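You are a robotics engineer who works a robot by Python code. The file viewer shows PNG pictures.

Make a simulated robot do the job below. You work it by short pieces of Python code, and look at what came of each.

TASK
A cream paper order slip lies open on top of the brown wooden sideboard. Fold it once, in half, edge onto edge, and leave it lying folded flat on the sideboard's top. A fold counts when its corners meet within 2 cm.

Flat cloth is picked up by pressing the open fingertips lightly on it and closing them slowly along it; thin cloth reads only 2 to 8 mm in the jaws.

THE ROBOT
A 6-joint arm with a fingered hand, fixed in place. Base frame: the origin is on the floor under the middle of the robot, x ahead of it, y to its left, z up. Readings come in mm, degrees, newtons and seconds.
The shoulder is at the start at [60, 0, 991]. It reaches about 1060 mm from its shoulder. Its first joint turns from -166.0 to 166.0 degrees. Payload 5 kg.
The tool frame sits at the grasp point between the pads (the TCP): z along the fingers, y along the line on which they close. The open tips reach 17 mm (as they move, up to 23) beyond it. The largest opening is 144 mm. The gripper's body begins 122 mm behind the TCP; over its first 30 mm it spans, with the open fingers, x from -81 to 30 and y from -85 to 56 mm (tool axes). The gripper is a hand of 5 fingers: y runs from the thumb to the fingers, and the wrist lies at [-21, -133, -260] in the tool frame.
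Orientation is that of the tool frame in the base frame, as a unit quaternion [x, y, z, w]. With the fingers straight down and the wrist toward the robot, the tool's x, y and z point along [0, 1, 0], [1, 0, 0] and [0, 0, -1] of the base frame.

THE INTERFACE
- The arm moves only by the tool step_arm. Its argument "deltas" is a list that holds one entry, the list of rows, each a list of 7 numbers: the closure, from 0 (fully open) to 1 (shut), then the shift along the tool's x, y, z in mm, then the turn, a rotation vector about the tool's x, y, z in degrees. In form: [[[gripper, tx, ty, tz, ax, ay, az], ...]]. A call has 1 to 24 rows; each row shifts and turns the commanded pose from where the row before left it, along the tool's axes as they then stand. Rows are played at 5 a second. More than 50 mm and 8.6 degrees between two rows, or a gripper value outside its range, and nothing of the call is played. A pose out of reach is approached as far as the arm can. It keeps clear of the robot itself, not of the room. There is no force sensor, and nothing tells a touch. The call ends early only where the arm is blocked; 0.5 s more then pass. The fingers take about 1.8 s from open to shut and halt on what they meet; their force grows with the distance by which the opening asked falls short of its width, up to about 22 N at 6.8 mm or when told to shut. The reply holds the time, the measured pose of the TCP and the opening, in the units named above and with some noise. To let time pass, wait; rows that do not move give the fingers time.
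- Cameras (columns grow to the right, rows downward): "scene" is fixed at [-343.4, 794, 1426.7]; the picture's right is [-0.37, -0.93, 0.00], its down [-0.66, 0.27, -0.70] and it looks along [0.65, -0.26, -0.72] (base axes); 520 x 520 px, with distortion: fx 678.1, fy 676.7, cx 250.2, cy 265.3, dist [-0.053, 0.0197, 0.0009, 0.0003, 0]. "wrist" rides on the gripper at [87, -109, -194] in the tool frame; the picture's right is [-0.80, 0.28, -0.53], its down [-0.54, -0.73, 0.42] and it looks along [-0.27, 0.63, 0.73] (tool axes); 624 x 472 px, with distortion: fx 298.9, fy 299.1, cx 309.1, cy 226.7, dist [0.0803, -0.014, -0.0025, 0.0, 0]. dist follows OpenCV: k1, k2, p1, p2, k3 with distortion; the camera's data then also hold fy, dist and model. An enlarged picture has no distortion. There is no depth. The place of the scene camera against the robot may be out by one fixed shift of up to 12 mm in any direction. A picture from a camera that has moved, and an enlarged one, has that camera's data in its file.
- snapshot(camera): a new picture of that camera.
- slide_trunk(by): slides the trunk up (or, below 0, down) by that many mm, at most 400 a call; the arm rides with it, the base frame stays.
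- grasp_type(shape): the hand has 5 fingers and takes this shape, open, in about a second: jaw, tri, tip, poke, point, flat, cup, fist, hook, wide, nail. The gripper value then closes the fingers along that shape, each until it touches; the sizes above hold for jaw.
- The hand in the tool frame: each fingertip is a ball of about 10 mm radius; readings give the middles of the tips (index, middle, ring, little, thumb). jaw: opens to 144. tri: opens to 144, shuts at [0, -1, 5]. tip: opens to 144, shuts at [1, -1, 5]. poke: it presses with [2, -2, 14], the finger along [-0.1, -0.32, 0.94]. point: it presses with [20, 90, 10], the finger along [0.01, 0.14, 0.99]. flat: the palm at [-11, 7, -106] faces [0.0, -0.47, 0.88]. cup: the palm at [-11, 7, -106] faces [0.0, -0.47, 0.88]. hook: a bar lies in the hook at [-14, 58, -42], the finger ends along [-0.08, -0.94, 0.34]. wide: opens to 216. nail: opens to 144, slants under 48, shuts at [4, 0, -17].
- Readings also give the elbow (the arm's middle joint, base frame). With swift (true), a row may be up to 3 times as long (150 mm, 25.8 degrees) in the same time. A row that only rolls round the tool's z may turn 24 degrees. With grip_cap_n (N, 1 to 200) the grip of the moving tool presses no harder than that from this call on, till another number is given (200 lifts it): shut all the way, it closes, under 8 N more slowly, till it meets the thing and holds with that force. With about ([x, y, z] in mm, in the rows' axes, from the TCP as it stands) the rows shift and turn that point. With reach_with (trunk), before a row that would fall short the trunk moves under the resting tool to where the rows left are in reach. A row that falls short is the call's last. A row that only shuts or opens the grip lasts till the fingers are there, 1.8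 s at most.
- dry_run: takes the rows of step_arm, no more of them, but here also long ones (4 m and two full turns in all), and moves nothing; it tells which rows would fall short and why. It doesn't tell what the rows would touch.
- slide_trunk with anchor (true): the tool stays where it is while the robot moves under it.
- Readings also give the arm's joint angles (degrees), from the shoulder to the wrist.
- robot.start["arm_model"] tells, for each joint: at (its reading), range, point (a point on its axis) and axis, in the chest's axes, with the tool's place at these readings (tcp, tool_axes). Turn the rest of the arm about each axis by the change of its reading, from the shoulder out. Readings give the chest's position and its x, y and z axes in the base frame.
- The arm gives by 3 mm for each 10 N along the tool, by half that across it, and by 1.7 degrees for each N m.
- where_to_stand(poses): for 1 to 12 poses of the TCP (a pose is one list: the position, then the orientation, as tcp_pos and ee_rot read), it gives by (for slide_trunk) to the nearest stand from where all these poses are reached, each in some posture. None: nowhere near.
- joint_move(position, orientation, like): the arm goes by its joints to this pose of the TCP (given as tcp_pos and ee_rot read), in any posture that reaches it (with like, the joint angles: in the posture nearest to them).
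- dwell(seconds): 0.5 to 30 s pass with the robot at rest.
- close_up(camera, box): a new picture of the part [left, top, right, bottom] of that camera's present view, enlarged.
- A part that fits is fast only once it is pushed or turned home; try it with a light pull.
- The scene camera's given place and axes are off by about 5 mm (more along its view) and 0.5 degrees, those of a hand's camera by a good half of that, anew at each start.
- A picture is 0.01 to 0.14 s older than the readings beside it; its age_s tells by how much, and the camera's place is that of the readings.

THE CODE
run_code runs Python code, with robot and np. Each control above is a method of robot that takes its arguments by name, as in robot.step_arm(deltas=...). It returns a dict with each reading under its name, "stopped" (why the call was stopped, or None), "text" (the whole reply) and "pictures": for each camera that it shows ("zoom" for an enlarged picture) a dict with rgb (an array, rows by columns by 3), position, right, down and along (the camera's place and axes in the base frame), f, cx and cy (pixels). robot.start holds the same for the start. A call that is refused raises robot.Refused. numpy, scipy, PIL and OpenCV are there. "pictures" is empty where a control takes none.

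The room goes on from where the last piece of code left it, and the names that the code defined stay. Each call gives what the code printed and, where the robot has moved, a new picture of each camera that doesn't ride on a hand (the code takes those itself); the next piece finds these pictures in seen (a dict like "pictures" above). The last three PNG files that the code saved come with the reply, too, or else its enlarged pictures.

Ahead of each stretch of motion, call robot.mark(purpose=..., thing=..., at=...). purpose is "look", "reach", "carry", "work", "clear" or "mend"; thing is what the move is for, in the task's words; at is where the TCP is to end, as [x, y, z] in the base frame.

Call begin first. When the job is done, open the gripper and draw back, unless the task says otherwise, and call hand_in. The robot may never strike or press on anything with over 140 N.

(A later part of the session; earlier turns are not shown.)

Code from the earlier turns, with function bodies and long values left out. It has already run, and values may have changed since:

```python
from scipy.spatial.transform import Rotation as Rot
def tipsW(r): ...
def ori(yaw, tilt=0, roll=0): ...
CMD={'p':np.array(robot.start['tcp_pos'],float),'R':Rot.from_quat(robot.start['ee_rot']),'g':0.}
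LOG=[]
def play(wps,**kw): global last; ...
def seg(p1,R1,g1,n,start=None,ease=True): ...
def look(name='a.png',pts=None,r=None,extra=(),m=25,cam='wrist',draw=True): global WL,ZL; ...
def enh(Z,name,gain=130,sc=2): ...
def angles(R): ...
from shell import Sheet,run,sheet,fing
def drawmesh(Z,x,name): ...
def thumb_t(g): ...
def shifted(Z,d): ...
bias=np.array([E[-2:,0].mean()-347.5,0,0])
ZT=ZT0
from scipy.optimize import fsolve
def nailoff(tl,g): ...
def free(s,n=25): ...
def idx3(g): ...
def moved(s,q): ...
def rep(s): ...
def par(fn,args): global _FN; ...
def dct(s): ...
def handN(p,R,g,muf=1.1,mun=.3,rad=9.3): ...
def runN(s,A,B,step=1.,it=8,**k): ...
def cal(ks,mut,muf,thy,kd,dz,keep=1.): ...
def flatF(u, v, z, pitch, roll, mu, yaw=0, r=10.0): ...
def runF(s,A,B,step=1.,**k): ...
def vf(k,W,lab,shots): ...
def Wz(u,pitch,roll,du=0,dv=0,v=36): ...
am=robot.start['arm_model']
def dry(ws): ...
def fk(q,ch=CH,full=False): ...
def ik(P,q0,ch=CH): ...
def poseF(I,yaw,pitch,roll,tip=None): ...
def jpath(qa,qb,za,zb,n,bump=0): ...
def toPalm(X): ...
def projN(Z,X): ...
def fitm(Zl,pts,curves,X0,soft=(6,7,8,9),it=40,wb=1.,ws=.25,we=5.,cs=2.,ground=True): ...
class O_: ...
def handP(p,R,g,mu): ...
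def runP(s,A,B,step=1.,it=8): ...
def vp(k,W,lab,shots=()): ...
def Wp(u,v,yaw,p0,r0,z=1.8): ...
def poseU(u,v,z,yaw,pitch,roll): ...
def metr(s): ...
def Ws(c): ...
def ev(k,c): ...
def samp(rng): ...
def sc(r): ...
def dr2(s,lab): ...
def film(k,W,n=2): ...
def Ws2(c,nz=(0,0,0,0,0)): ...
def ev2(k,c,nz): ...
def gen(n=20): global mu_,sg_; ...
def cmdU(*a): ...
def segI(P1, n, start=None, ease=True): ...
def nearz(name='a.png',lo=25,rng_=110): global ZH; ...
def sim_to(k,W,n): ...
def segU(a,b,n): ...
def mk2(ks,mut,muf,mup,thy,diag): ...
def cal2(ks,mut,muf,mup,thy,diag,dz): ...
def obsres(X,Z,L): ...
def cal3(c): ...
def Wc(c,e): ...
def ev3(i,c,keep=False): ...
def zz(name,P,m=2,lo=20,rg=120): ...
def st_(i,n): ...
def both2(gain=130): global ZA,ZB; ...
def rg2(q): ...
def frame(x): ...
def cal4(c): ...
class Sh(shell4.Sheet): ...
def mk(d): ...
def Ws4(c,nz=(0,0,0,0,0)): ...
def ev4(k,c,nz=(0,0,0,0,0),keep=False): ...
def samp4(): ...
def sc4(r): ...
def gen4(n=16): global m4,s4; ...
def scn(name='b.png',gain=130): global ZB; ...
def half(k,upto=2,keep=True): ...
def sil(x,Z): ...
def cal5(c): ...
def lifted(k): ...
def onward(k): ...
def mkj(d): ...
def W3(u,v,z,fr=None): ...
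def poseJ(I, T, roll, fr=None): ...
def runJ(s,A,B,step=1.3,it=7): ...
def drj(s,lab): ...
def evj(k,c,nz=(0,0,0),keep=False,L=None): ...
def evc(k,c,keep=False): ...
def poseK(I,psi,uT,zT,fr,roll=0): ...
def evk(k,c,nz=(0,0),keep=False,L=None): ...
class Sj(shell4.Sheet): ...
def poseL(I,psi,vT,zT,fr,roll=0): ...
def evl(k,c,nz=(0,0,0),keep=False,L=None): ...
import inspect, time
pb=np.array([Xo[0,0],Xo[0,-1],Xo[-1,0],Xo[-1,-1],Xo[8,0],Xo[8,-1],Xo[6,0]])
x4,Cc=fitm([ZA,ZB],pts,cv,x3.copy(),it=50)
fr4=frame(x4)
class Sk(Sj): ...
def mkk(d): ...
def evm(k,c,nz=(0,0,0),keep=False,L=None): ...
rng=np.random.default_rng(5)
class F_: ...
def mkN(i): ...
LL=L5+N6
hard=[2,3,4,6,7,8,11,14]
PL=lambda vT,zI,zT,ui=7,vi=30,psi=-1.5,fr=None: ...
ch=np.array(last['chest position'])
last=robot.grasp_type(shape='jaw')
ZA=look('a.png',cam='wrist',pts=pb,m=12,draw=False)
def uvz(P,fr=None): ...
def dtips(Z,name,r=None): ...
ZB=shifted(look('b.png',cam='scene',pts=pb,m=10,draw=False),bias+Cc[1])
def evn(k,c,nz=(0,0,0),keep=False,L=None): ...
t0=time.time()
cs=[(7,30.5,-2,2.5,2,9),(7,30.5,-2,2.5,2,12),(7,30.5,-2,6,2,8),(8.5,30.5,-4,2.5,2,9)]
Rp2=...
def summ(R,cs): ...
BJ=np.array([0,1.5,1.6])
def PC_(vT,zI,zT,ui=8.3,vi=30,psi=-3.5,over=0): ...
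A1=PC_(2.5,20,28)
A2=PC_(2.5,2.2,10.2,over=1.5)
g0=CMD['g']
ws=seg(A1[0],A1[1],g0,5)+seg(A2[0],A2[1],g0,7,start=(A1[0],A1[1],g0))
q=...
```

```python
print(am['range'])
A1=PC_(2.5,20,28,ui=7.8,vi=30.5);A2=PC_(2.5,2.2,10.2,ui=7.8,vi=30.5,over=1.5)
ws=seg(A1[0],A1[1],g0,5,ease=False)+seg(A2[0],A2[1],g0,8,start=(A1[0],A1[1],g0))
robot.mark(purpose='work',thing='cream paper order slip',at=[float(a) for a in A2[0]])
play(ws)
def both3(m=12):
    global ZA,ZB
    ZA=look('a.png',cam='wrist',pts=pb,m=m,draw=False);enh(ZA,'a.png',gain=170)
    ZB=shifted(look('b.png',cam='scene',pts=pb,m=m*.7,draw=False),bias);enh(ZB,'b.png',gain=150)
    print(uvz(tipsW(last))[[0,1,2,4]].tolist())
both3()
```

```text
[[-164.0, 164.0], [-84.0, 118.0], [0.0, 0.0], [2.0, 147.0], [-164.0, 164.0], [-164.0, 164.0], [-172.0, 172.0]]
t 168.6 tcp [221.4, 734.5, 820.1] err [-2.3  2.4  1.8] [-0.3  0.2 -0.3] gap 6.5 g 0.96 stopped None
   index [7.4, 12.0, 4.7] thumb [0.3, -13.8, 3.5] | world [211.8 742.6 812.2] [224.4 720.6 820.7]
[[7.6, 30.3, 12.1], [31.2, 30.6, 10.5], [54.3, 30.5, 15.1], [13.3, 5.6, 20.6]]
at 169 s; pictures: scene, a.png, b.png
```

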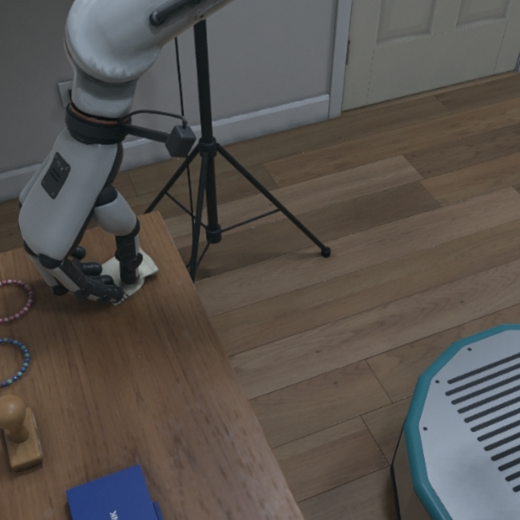

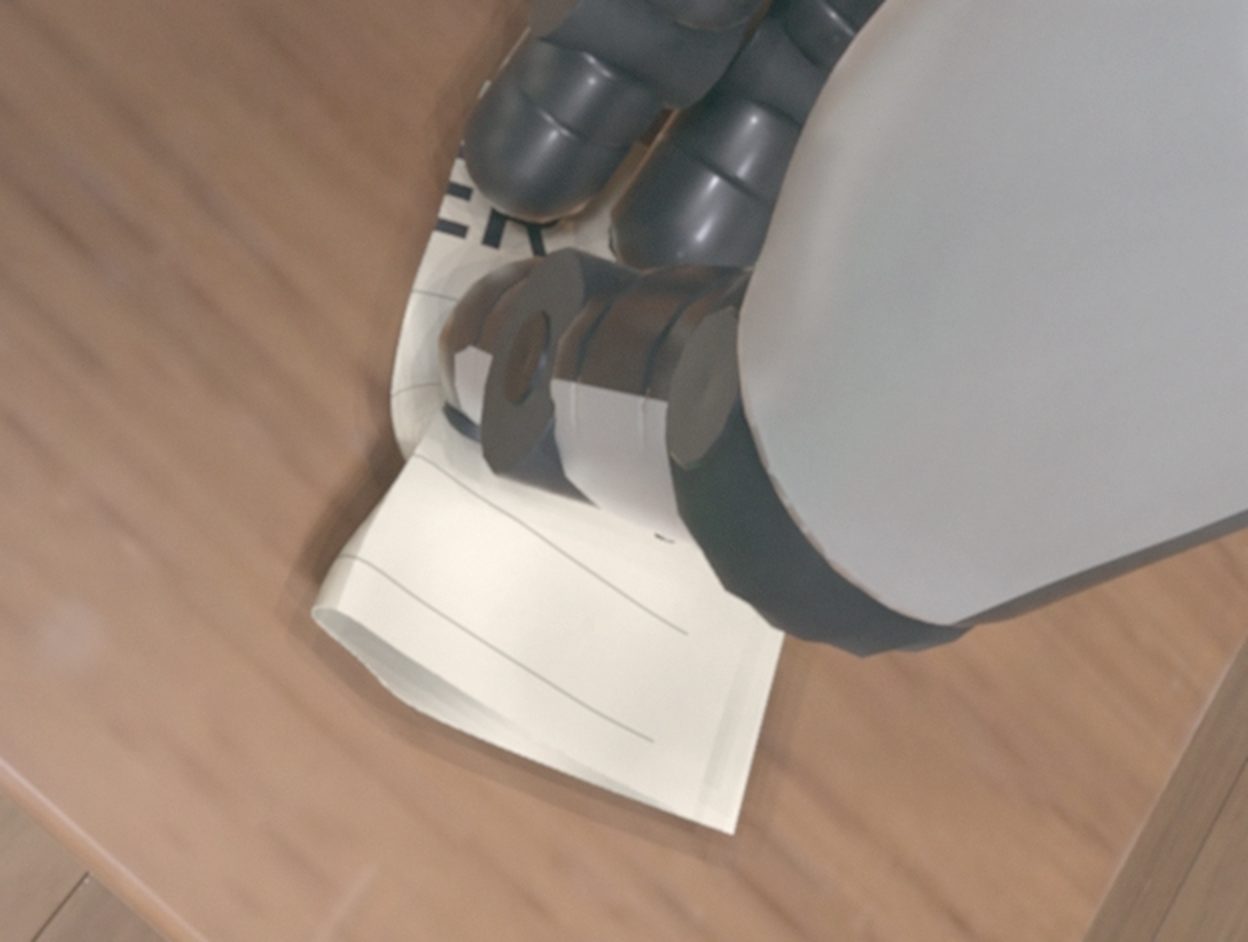

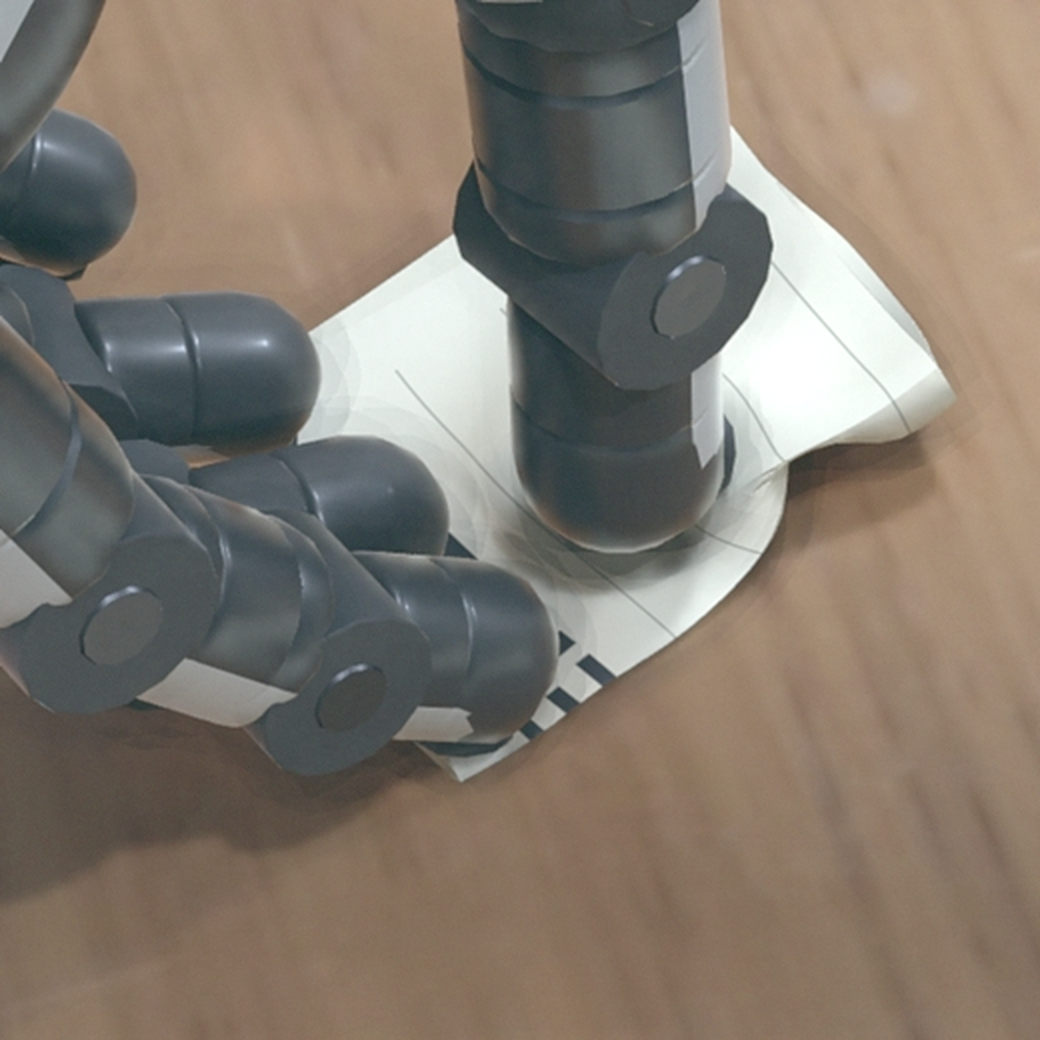

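```python
pts=[(0,(735,834),(-63.5,-38.1)),(0,(700,820),(63.5,-38.1)),(0,(653,742),(56,-32)),(0,(688,634),(56,-18.3)),(1,(460,782),(0,38.1)),(1,(396,370),(56,9.1)),(1,(502,310),(56,-4.6))]
cv=[(0,('v',-38.1,4,63.5),[(322,606),(350,617),(420,665),(520,728),(600,775)]),(0,('v',-38.1,-63.5,4),[(315,617),(350,652),(400,700),(470,738),(560,772),(650,803)]),
(0,('v',-32,0,56),[(345,555),(370,566),(420,600),(500,655),(580,703)]),(0,('v',-18.3,4,56),[(418,455),(470,490),(540,537),(620,592)]),(0,('v',-4.6,0,20),[(393,394),(415,385),(438,384)]),(0,('v',9.1,0,20),[(414,291),(455,297)]),
(0,('s',-63.5,-38.1,38.1),[(760,730),(783,635)]),
(1,('v',9.1,0,56),[(450,440),(520,510),(600,573),(675,637)]),(1,('v',-4.6,0,30),[(700,530),(735,547),(760,552)]),(1,('v',-18.3,4,56),[(728,378),(760,420),(783,458)]),(1,('v',-32,0,56),[(775,265),(830,328),(880,383),(908,430)]),
(1,('v',-38.1,0,63.5),[(845,250),(880,300),(920,355),(945,380),(955,400)]),(1,('v',-38.1,-63.5,0),[(735,130),(880,285),(920,335)]),(1,('s',63.5,-38.1,38.1),[(315,328),(380,283),(450,238)]),
(1,('s',0,0,38.1),[(540,735),(615,680),(675,637),(725,598)])]
best=None
X0=x4.copy().reshape(17,11,3)
for j in range(5,11):
    X0[9:,j,2]=ZT+np.minimum(X0[9:,j,2]-ZT,3+(10-j)*1.2);X0[:9,j,2]=ZT+np.minimum(X0[:9,j,2]-ZT,1+(10-j)*.5)
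x5,Cc=fitm([ZA,ZB],pts,cv,X0.reshape(-1,3),it=60)
drawmesh(shifted(ZA,Cc[0]),x5,'a.png');drawmesh(shifted(ZB,Cc[1]),x5,'b.png');dtips(shifted(ZB,Cc[1]),'b.png');dtips(ZA,'a.png')
def tab(x,fr=None):
    X=x.reshape(17,11,3);fr=fr or fr4
    print('u');print(((X-fr[2])@fr[0]).round(0)[[0,5,6,7,8,9,10,11,16]]);print('v');print(((X-fr[2])@fr[1]).round(0)[[0,6,7,8,9,10,16]]);print('z');print((X[:,:,2]-ZT).round(0)[[0,3,5,6,7,8,9,10,11,13,16]])
    print('corners',np.linalg.norm(X[0,0]-X[-1,0]).round(1),np.linalg.norm(X[0,-1]-X[-1,-1]).round(1))
tab(x5)
```

```text
rms obs 0.58 edge 0.22 cam [[0.5, -1.4, -0.1], [-0.5, 1.5, -0.7]]
u
[[62. 61. 61. 60. 60. 60. 60. 60. 60. 59. 59.]
 [23. 24. 24. 24. 23. 22. 22. 21. 21. 20. 20.]
 [16. 16. 16. 16. 15. 15. 14. 14. 13. 12. 12.]
 [ 9.  9. 13.  8.  8.  7.  6.  6.  5.  5.  4.]
 [ 2.  5. 10.  7.  1.  0. -1. -1. -2. -3. -3.]
 [ 4.  5.  5.  6.  6.  7.  6.  5.  5.  4.  4.]
 [11. 12. 13. 13. 14. 15. 14. 13. 13. 12. 11.]
 [19. 19. 20. 21. 22. 22. 22. 21. 21. 20. 19.]
 [57. 58. 59. 59. 59. 59. 59. 59. 58. 58. 57.]]
v
[[-32. -25. -17. -10.  -2.   5.  13.  20.  28.  35.  43.]
 [-34. -28. -22. -14.  -6.   1.   9.  16.  24.  32.  39.]
 [-31. -25. -19. -15.  -7.   1.   8.  16.  23.  31.  39.]
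 [-28. -22. -16. -10.  -8.   0.   8.  15.  23.  30.  38.]
 [-28. -20. -13.  -6.  -3.   1.   8.  16.  23.  31.  39.]
 [-29. -22. -14.  -7.  -1.   1.   9.  16.  24.  32.  39.]
 [-33. -26. -19. -11.  -4.   4.  12.  19.  27.  34.  42.]]
z
[[19. 18. 18. 16. 15. 13. 11.  9.  8.  7.  6.]
 [12. 10.  8.  7.  6.  4.  4.  3.  3.  2.  2.]
 [10.  6.  3.  2.  2.  2.  2.  1.  2.  2.  2.]
 [11.  6.  1.  1.  1.  1.  2.  2.  2.  2.  2.]
 [14.  9.  8.  4.  4.  4.  4.  4.  4.  3.  3.]
 [16. 15. 15. 10.  7.  8.  7.  7.  6.  6.  6.]
 [24. 23. 20. 17. 10.  4.  3.  3.  2.  2.  2.]
 [20. 20. 20. 16. 12.  5.  5.  4.  2.  2.  2.]
 [18. 17. 17. 17. 13.  6.  4.  4.  2.  2.  2.]
 [16. 14. 12. 12. 12.  7.  4.  3.  3.  3.  4.]
 [18. 14. 12. 12. 13. 12. 12. 12. 12. 12. 12.]]
corners 4.6 7.1
at 169 s; pictures: b.png, a.png
```

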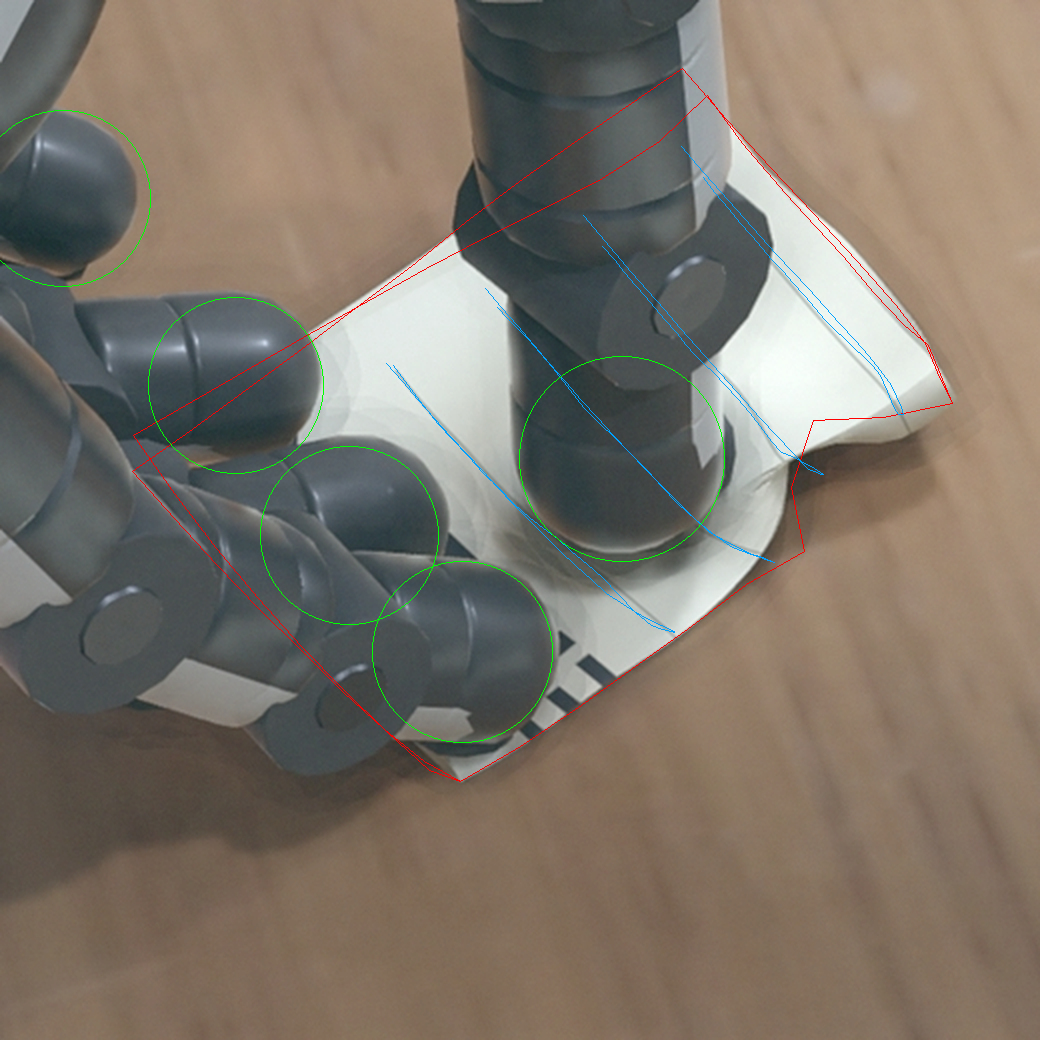

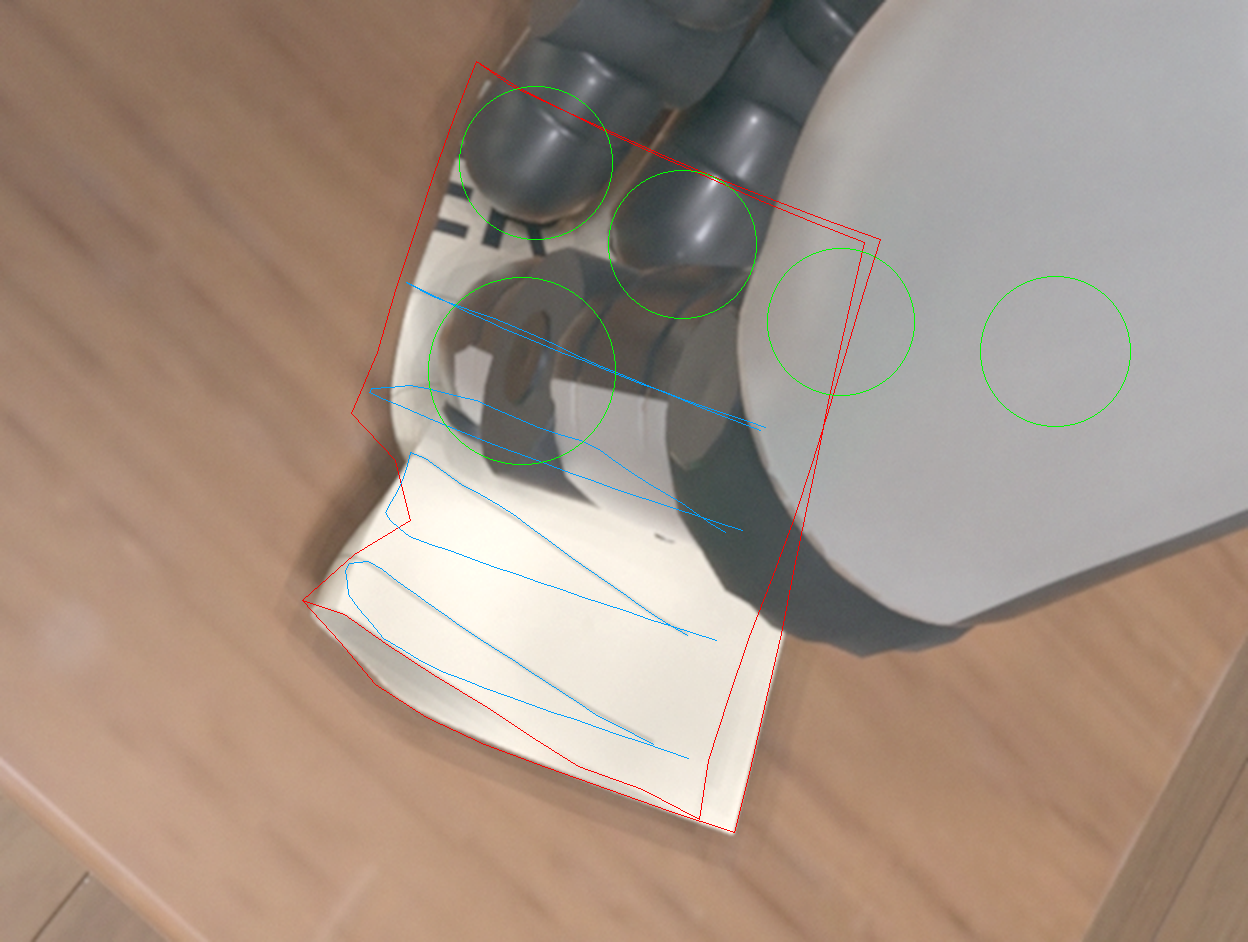

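```python
def handF(p,R,g,muf=1.1,mun=.6):
    T=np.array([[7.6,82.2-72*g,5.7],[-16.,81.5-72*g,5.8],[-38.9,83.2-72*g,0]])
    F=[];a=np.radians(15+20*g);up=R.apply([0,np.sin(a),-np.cos(a)])
    for t in T:F.append((p+R.apply(t)-[0,0,ZT],up,9.6,mun,50))
    a=np.radians(5+25*g);up=R.apply([0,-np.sin(a),-np.cos(a)]);F.append((p+R.apply(thumb_t(g))-[0,0,ZT],up,11.,muf,50))
    return F
def relp(x,P):
    X=x.reshape(17,11,3);a=(X[5,4:]+X[11,4:])/2;V=X[5,10]+X[6,10]-X[5,4]-X[6,4];V[2]=0;V/=np.linalg.norm(V);U=np.array([V[1],-V[0],0]);C=X[5,5]-U*23.8;C[2]=0
    T=P[0]+P[1].apply(thumb_t(P[2]));Y=P[1].apply([0,1,0])
    return np.round([(T-C)@U,(T-C)@V,np.degrees(np.arctan2(Y[1],Y[0])-np.arctan2(V[1],V[0]))],1)
Preal=(np.array(last['tcp_pos']),Rot.from_quat(last['ee_rot']),.965);print('real',relp(x5,Preal))
def land(k,c):
    s=mkk(LL[k]);s.F=None;s.v=0*s.x;s.firm=0;fr=frame(s.x+[0,0,ZT]);ui,vi,psi,v0=c;I=np.array([ui,vi,1.5])
    P=[poseL(I+[0,0,20],psi,v0,29.5,fr),poseL(I,psi,v0,9.5,fr)];runJ(s,*P,1.5)
    return k,c,fr,P[1],relp(s.x+[0,0,ZT],P[1]),metr(s),dct(s)
t0=time.time()
LD=par(land,[(k,(7.5+rng.normal(0,.8),31.5+rng.normal(0,.8),-5.5+rng.normal(0,1.5),4.5+rng.normal(0,.8))) for k in list(range(16))*4]);print(time.time()-t0)
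for r in LD:print(r[0],np.round(r[1],1),r[4],r[5])
```

```text
real [15.1  4.1 -7.3]
45.58045959472656
0 [ 7.1 31.4 -6.   3.2] [  9.7   3.1 -14.8] [ 6.8 12.4  5.  29.7]
1 [ 7.1 30.2 -3.4  5.3] [13.8  5.  -6.6] [ 8.   9.8  4.1 27.7]
2 [ 7.5 31.7 -5.4  4.7] [ 11.5   3.7 -12.4] [ 5.8 12.8  4.4 25.9]
3 [ 7.7 31.3 -5.7  3.5] [ 12.    2.4 -12.1] [ 6.8 18.2  5.2 29.2]
4 [ 6.7 31.  -5.2  4.2] [12.9  3.5 -7.9] [ 6.7 19.2  4.2 29.8]
5 [ 9.  31.4 -6.   4.9] [ 12.5   3.9 -14.1] [ 6.6  9.   5.2 24.1]
6 [ 8.3 33.  -4.   4. ] [ 13.3   2.7 -11.2] [ 6.3 16.9  5.1 27.4]
7 [ 7.4 32.3 -5.1  5.1] [ 12.4   4.5 -10.1] [ 5.8 17.9  3.9 29.2]
8 [ 7.5 32.8 -3.3  5.4] [15.5  5.3 -9.3] [ 6.1 14.4  6.2 24.3]
9 [ 7.6 30.3 -7.4  4.8] [ 13.4   4.3 -12.7] [ 7.  13.9  5.8 26. ]
10 [ 8.  29.2 -6.2  5.4] [16.   4.9 -8. ] [ 7.  29.7 15.2 38.9]
11 [ 8.3 31.1 -4.5  4.5] [ 15.1   6.5 -12.9] [ 8.2 54.1 17.8 53.8]
12 [ 7.4 32.4 -3.8  4.1] [14.   3.8 -9.6] [ 6.6 10.3  5.3 24. ]
13 [ 6.8 30.5 -7.5  5.6] [ 12.4   5.1 -15.4] [ 6.1 16.4  4.9 26.9]
14 [ 9.  31.7 -3.9  4. ] [ 14.9   2.8 -12.8] [ 6.5 16.1  4.5 27.4]
15 [ 7.5 32.2 -5.   4.5] [ 13.8   4.  -13.1] [ 6.4 10.8  5.4 24. ]
0 [ 6.2 30.4 -6.   4.1] [  9.9   3.9 -13.7] [ 7.  12.8  4.4 30.2]
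1 [ 7.5 31.  -5.8  4.6] [ 12.7   4.2 -10.3] [ 8.  10.2  4.  27.7]
2 [ 7.9 31.6 -6.2  4.3] [ 11.3   3.4 -13.8] [ 6.1 14.8  4.  26.6]
3 [ 8.2 31.4 -6.9  3.7] [ 12.4   2.6 -13. ] [ 7.2 19.4  5.1 29.8]
4 [ 7.7 32.  -3.7  4.3] [14.7  3.8 -5.9] [ 6.4 19.4  4.4 28.7]
5 [ 8.6 31.3 -5.8  4.1] [ 12.    3.2 -14.6] [ 6.9  8.6  5.6 24.5]
6 [ 7.9 32.3 -5.5  4.1] [ 12.4   3.  -12.5] [ 6.5 17.2  4.9 27.8]
7 [ 6.3 31.6 -6.   4.4] [ 10.8   3.8 -11.2] [ 5.9 17.8  4.  29.4]
8 [ 7.  30.8 -6.1  4.9] [ 12.7   4.3 -14.4] [ 6.6 13.3  5.3 23.4]
9 [ 8.3 31.5 -5.   4.4] [14.8  3.9 -9.2] [ 7.  11.2  7.  24.4]
10 [ 7.4 30.5 -4.2  5. ] [16.4  4.3 -6.5] [ 7.  25.8 20.2 37.4]
11 [ 8.6 31.  -5.3  3.8] [16.9  6.4 -9.7] [ 7.9 34.6 15.  40.8]
12 [ 7.7 31.4 -4.5  4.4] [ 14.5   3.8 -10.3] [ 6.7  9.9  5.7 24. ]
13 [ 8.  31.1 -4.6  4.3] [ 14.8   4.  -12.2] [ 6.7 12.6  5.8 24.5]
14 [ 7.2 31.6 -4.9  3.4] [ 12.    2.5 -15.8] [ 6.9 10.1  5.6 22.3]
15 [ 6.3 31.7 -5.5  2.9] [ 10.8   2.6 -14.9] [ 6.7 11.1  4.9 25.9]
0 [ 6.2 30.9 -5.   4.7] [ 10.7   4.4 -11.8] [ 6.8 12.9  3.8 29.7]
1 [ 8.3 32.4 -2.   3.4] [14.7  2.7 -6.8] [ 8.2  6.1  7.  23. ]
2 [ 7.5 32.3 -7.3  3.4] [ 10.2   2.5 -15.3] [ 6.1 13.2  5.7 25.6]
3 [ 7.7 32.4 -3.6  3.1] [ 12.8   1.9 -10.7] [ 6.5 16.8  5.  28.3]
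4 [ 6.6 31.4 -6.2  4.8] [12.3  4.3 -8.7] [ 6.3 20.5  4.  31.2]
5 [ 7.6 32.9 -5.6  4.7] [ 11.2   3.8 -14.8] [ 6.5 12.   4.1 26.9]
6 [ 7.6 32.4 -7.1  4.8] [ 11.6   3.8 -13.2] [ 6.3 18.8  4.7 28.6]
7 [ 6.9 30.4 -3.7  4.9] [12.5  4.2 -9.1] [ 6.3 17.5  4.2 29.1]
8 [ 8.6 31.7 -4.5  4.6] [ 15.3   4.5 -10. ] [ 6.7 18.4  7.8 27.5]
9 [ 8.  31.2 -2.9  3.8] [15.6  3.6 -7.2] [ 6.8  9.7  6.5 24.4]
10 [ 8.9 31.4 -4.2  4.6] [17.7  3.7 -5.2] [ 7.7 24.4 19.5 35. ]
11 [ 7.9 32.7 -5.2  3.8] [16.1  4.2 -8.7] [ 7.   8.4  8.2 22. ]
12 [ 7.7 32.  -9.   5.3] [ 12.1   4.9 -15.3] [ 6.4 14.3  4.7 26.7]
13 [ 8.4 30.2 -5.6  5.2] [ 14.9   4.5 -12.5] [ 6.8 15.9  5.5 26.8]
14 [ 6.6 31.2 -5.9  5. ] [ 11.9   3.9 -15.6] [ 6.6 12.3  5.4 23.4]
15 [ 8.4 31.5 -5.3  5.3] [ 14.5   4.2 -14.3] [ 6.5 11.   5.5 24.2]
0 [ 8.  31.5 -3.5  3.4] [ 12.6   3.  -10.7] [ 7.  12.7  2.7 29.2]
1 [ 7.7 31.2 -6.2  4.7] [ 12.8   4.4 -10.4] [ 8.   9.4  4.3 27. ]
2 [ 7.6 33.5 -4.5  4.8] [ 11.6   3.8 -11.8] [ 5.6 14.8  4.4 26.9]
3 [ 8.8 32.3 -8.2  4.6] [ 12.7   3.6 -13.5] [ 6.8 20.3  4.9 29.5]
4 [ 8.1 31.1 -5.   4.2] [14.6  3.5 -7.6] [ 7.  19.5  4.8 28.8]
5 [ 7.8 30.3 -8.3  4.1] [ 10.4   3.5 -17.1] [ 7.  15.1  3.4 29.3]
6 [ 7.7 32.6 -5.8  3.9] [ 12.    2.9 -12.9] [ 6.5 17.   5.  27.8]
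7 [ 8.3 31.6 -2.8  4.5] [14.1  3.3 -8.9] [ 6.2 16.1  4.4 27.6]
8 [ 6.  30.9 -6.9  3.4] [ 10.3   3.2 -16.6] [ 6.7 13.2  5.6 24.5]
9 [ 6.9 31.  -5.9  4.1] [ 13.3   3.5 -11.3] [ 7.  11.8  5.5 24.9]
10 [ 7.8 31.8 -5.2  4.7] [16.2  3.8 -7.7] [ 7.2 27.1 22.5 37.8]
11 [ 6.  30.2 -6.8  4.7] [ 12.6   5.7 -12.4] [ 5.8 17.   5.5 25.8]
12 [ 6.4 31.2 -5.1  6.1] [ 13.5   5.2 -11. ] [ 6.2 13.6  4.2 26.7]
13 [ 7.7 31.1 -3.8  4.7] [ 14.3   4.1 -11.7] [ 6.5 12.2  5.  24.8]
14 [ 7.3 32.4 -6.8  4.7] [ 12.1   3.9 -16.2] [ 6.5 12.   5.1 23. ]
15 [ 7.6 32.2 -7.2  3.5] [ 11.9   2.9 -16.6] [ 6.7 10.6  5.6 23.8]
at 169 s; pictures: none, as the robot has not moved
```

```python
def land2(k):
    c=[7.5,31.5,-3,4.5]
    for it in range(3):
        r=land(k,tuple(c));e=r[4]-np.array([15.1,4.1,-7.3]);c[2]-=e[2]*.9;c[0]-=(e[0]-e[2]*.45)*.9;c[3]-=e[1]
    return land(k,tuple(c))
LD2=par(land2,[(k,) for k in range(16)])
for r in LD2:print(r[0],np.round(r[1],1),r[4],r[5])
def cont(k,T,keep=False):
    _,c,fr,P0,_,_,d=LD2[k];s=mkk(d);s.firm=12;ui,vi,psi,v0=c;ims=[];I=np.array([ui,vi,1.3]);jit=np.random.default_rng(k+int(time.time()*1000)%100000).normal(0,.15)
    P=[P0]+[poseL(I,psi,v0+a,b+jit,fr) for a,b in T]
    for i in range(1,len(P)):
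        runJ(s,P[i-1],P[i],1.2)
        if keep:ims.append(drj(s,'%d %d %s'%(k,i,metr(s))))
    m1=metr(s);r1=rep(s);s.firm=0;B=P[-1]
    runJ(s,B,(B[0]+[0,0,8],B[1],B[2]),1.8);runJ(s,(B[0]+[0,0,8],B[1],B[2]),(B[0]+[0,0,32],B[1],B[2]),5);free(s,8)
    if keep:s.F=None;ims.append(drj(s,'free %s'%metr(s)))
    return k,T,m1,metr(s),r1,rep(s),(dct(s) if keep else None),ims
t0=time.time()
cs=[((0,2),(-13,2),(-26,2),(-38,2)),((0,3.3),(-13,3.3),(-26,3.3),(-38,3.3)),((-3,2),(-13,2),(-26,2),(-38,2)),((-6,2),(-13,2),(-26,2),(-38,2)),((0,1),(-13,1),(-26,1),(-38,1))]
Rq=par(cont,[(k,c,True) for c in cs for k in range(16)]);print(time.time()-t0);summ(Rq,cs)
sheet([i for r in Rq if r[1]==cs[0] and r[0] in(1,5,9,12) for i in r[7]],'a.png',5)
```

```text
0 [ 8.6 31.5 -0.8  4.8] [15.1  4.1 -7.3] [ 7.  10.6  4.  27. ]
1 [ 8.7 31.5 -2.6  4.7] [15.1  4.1 -7.3] [ 8.2  7.4  5.2 24.2]
2 [ 9.1 31.5 -0.7  5.4] [15.1  4.1 -7.2] [ 5.9 13.6  4.3 24.9]
3 [ 8.  31.5 -1.9  5.3] [15.   4.1 -7.3] [ 6.1 18.3  4.3 27.5]
4 [ 8.6 31.5 -5.2  4.7] [15.1  4.1 -7.3] [ 6.9 19.7  4.7 28.7]
5 [ 8.  31.5  1.3  5.5] [15.   4.1 -7.8] [ 6.3 10.6  4.  25. ]
6 [ 7.9 31.5 -1.1  5.5] [15.1  4.1 -7.4] [ 6.2 17.4  5.3 26.9]
7 [ 8.3 31.5 -1.6  5.3] [15.1  4.1 -7.1] [ 6.  16.7  3.9 27.5]
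8 [ 6.2 31.5  1.1  4.8] [15.3  4.3 -7.7] [ 6.3 12.3  4.8 23.8]
9 [ 6.6 31.5 -1.3  4.9] [15.   4.1 -7.5] [ 6.6  9.8  5.2 23.7]
10 [ 5.7 31.5 -1.6  5.3] [14.1  6.9 -9. ] [ 6.2 39.1 19.8 48.2]
11 [ 4.7 31.5 -4.2  2.7] [ 11.2   3.9 -15. ] [ 6.  15.9  4.2 27.2]
12 [ 6.4 31.5 -1.2  4.8] [15.2  4.1 -7.3] [ 6.4  9.3  4.7 23.6]
13 [ 6.3 31.5  0.8  4.8] [15.7  4.3 -6.2] [ 6.1 11.2  5.3 24.4]
14 [ 6.1 31.5  1.9  5.3] [15.7  4.1 -6.9] [ 6.  12.3  4.1 24.5]
15 [ 6.5 31.5  1.4  5.2] [16.   4.4 -6.3] [ 6.4  9.6  6.7 24.1]
258.96414041519165
((0, 2), (-13, 2), (-26, 2), (-38, 2)) 0.94 12.3 13.7 0.94 [0. 0. 1. 1. 1. 1. 1. 1. 1. 1. 0. 9. 1. 1. 1. 1.]
((0, 3.3), (-13, 3.3), (-26, 3.3), (-38, 3.3)) 0.62 20.0 22.5 0.62 [ 1.  0.  9.  9. 24.  1.  1. 10.  1.  1.  1.  8.  1.  1. 10.  1.]
((-3, 2), (-13, 2), (-26, 2), (-38, 2)) 0.94 13.1 14.5 0.88 [0. 0. 1. 1. 1. 1. 1. 1. 0. 1. 0. 8. 1. 1. 1. 1.]
((-6, 2), (-13, 2), (-26, 2), (-38, 2)) 0.81 14.1 15.8 0.81 [ 0.  0.  1.  1.  2.  1.  1.  1.  9.  1.  0. 11.  1.  1.  9.  1.]
((0, 1), (-13, 1), (-26, 1), (-38, 1)) 0.94 13.2 14.8 0.94 [ 0.  0.  1.  1.  1.  1.  1.  0.  1.  1.  0. 19.  0.  1.  1.  0.]
at 169 s; pictures: a.png
```

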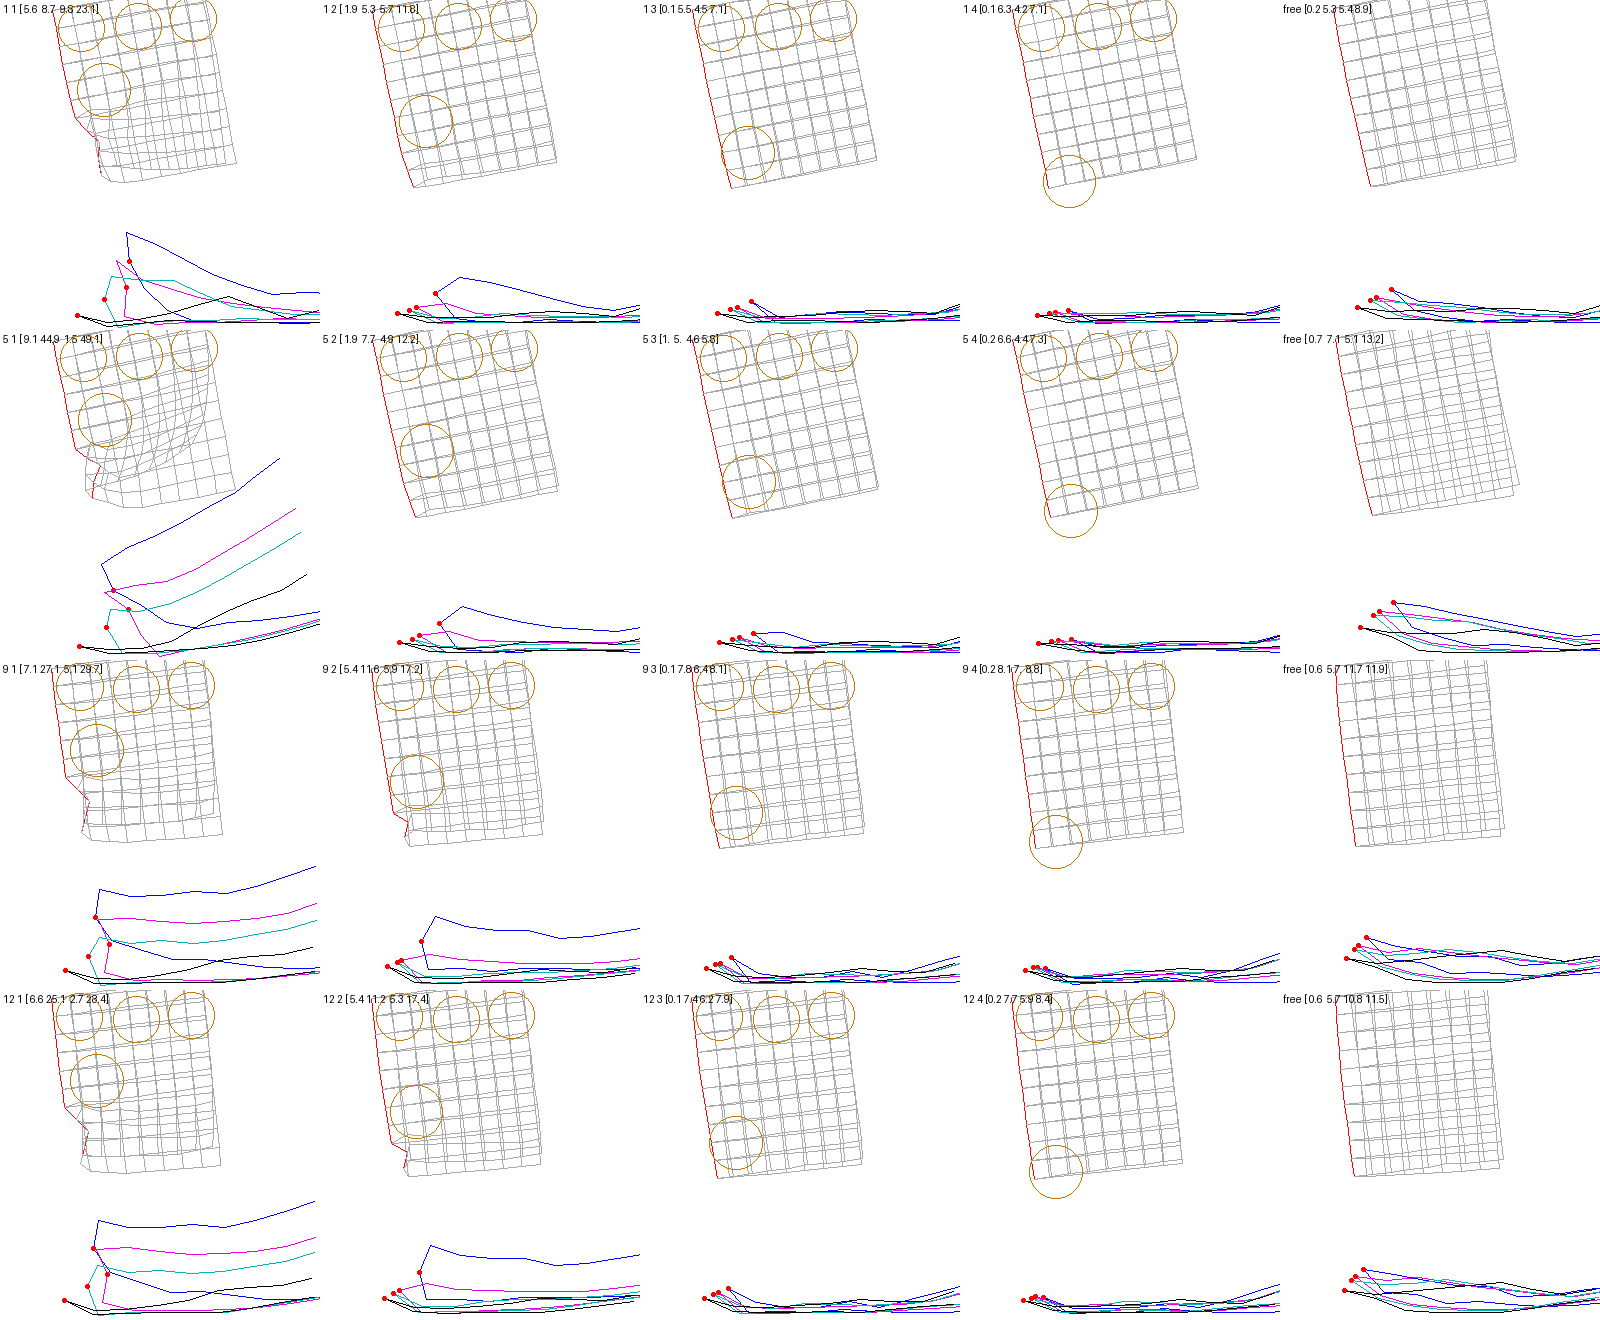

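```python
def PI_(ui,vi,zI,zT,g,psi=-3.5,over=0,dx=0.):
    # index centre held at (ui,vi); tilt chosen so that the thumb's gap is zT
    yaw=np.degrees(np.arctan2(fr4[1][1],fr4[1][0]))+psi;Iw=W3(ui,vi,zI+9.6,fr4)
    f=lambda t:(Iw+ori(yaw,t[0],0).apply(thumb_t(g)-idx3(g)))[2]-ZT-11-zT
    R=ori(yaw,fsolve(f,[0.])[0],0);return Iw-R.apply(idx3(g))-BJ-[-dx,0,over],R,g
print(np.round(PI_(7.8,29.9,2.2,10.4,g0,over=1.5)[0]-CMD['p'],2),angles(PI_(7.8,29.9,2.2,10.4,g0,over=1.5)[1]))
a=np.array([29.9,10.4,1.5,0]);b=np.array([29.9,10.2,3.3,0]);c=np.array([27.6,3.0,3.6,-1.2])
ws=[PI_(7.8,z[0],2.2,z[1],g0,over=z[2],dx=z[3]) for z in [a+(b-a)*i/2 for i in(1,2)]+[b+(c-b)*i/9 for i in range(1,10)]]
robot.mark(purpose='work',thing='cream paper order slip',at=[float(a) for a in ws[-1][0]])
play(ws);print(last['fingertips']);both3()
```

```text
[-0.1  0.5  0.1] [103.2  18.5  -0. ]
t 171.3 tcp [222.9, 732.4, 817.9] err [-0.7  4.1  4.9] [-0.4 -0.1  0. ] gap 5.8 g 0.96 stopped None
   index [7.8, 9.6, 4.8] thumb [0.4, -11.4, 2.6] | world [213.2 739.8 812.7] [225.1 721.1 815.7]
[[7.8, 9.6, 4.8], [-16.1, 10.1, 5.0], [-39.0, 8.1, 0.5], [-59.7, 9.5, -16.7], [0.4, -11.4, 2.6]]
[[8.0, 27.2, 12.6], [31.9, 26.2, 12.4], [54.7, 23.0, 17.1], [14.1, 5.9, 15.6]]
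at 171 s; pictures: scene, a.png, b.png
```

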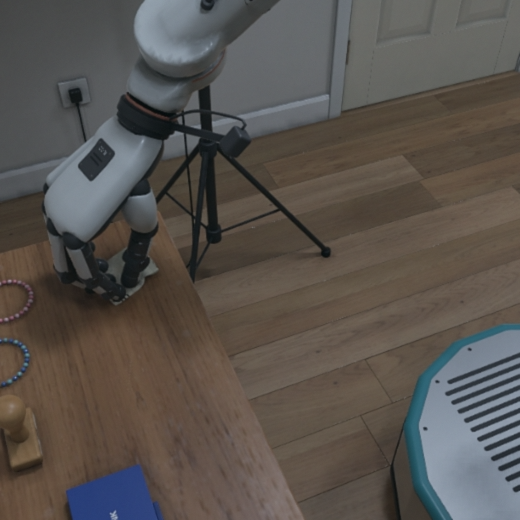

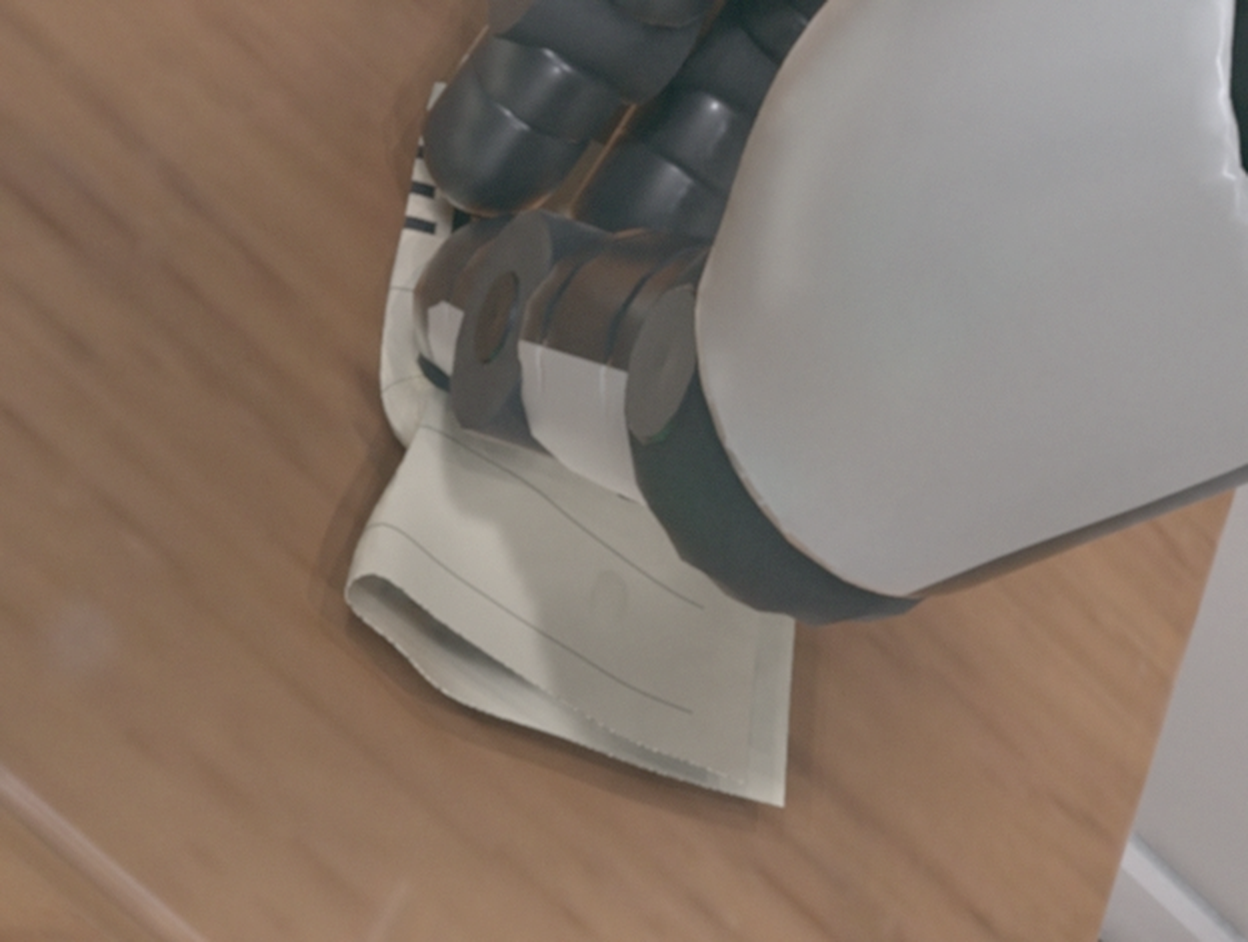

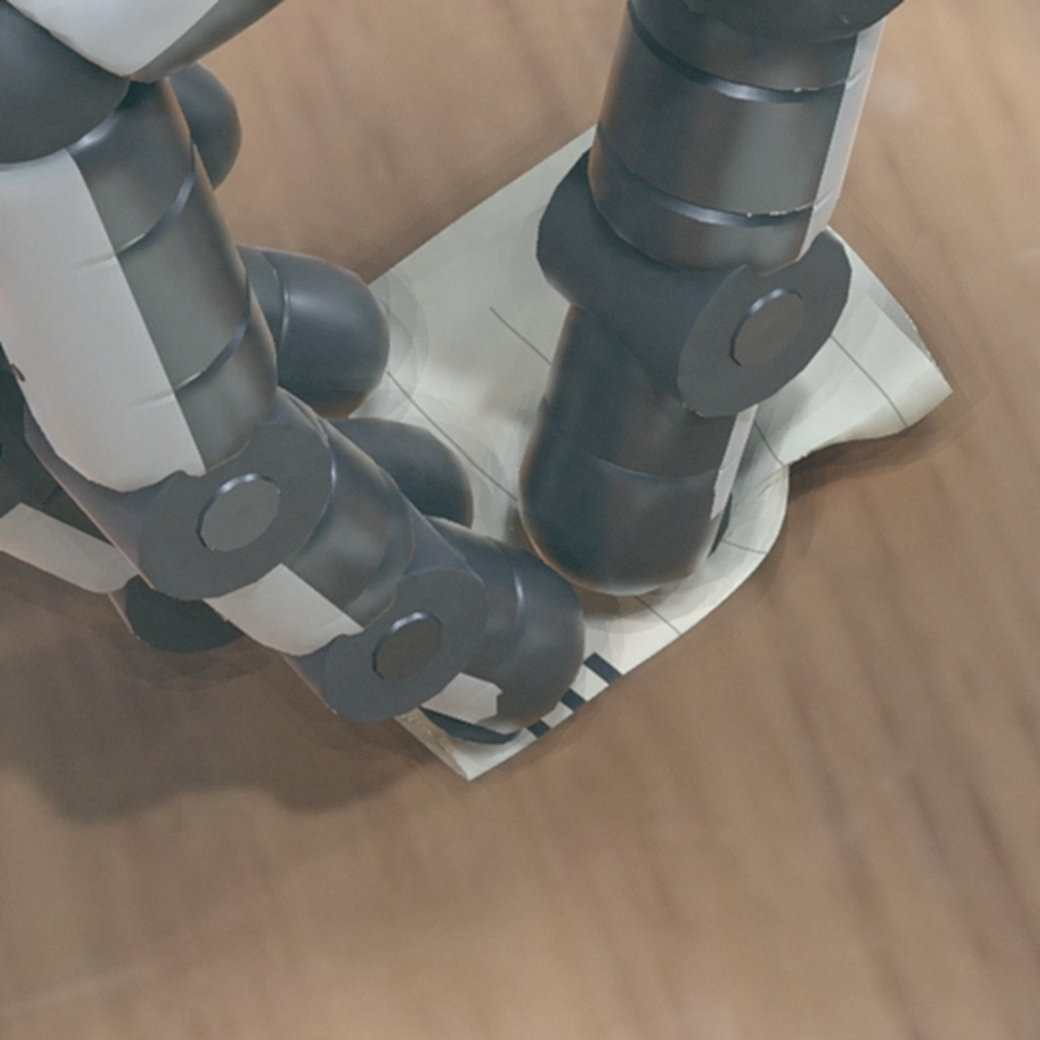

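```python
ws=[PI_(7.8,27.6,2.2,2.3,g0,over=3.6,dx=-1.2),PI_(7.8,27.6,2.2,1.7,g0,over=3.6,dx=-1.2),PI_(7.8,26.3,2.2,1.7,g0-.022,over=3.6,dx=-1.2),PI_(7.8,26.1,2.2,1.7,g0-.044,over=3.6,dx=-1.2)]
robot.mark(purpose='work',thing='cream paper order slip',at=[float(a) for a in ws[-1][0]])
play(ws);print(last['fingertips']);both3()
```

```text
t 172.5 tcp [223.5, 726.1, 817.7] err [-1.3  2.6  5.4] [-0.2  0.2  0. ] gap 13.7 g 0.916 stopped None
   index [8.1, 16.9, 5.4] thumb [-0.3, -14.4, 2.4] | world [211.7 740.7 812.5] [227.1 712.2 815.2]
[[8.1, 16.9, 5.4], [-14.6, 16.9, 5.6], [-38.9, 16.9, 0.2], [-60.2, 20.6, -17.6], [-0.3, -14.4, 2.4]]
[[6.9, 28.5, 12.4], [29.6, 27.1, 12.1], [53.9, 25.6, 17.4], [13.4, -3.3, 15.1]]
at 173 s; pictures: scene, a.png, b.png
```

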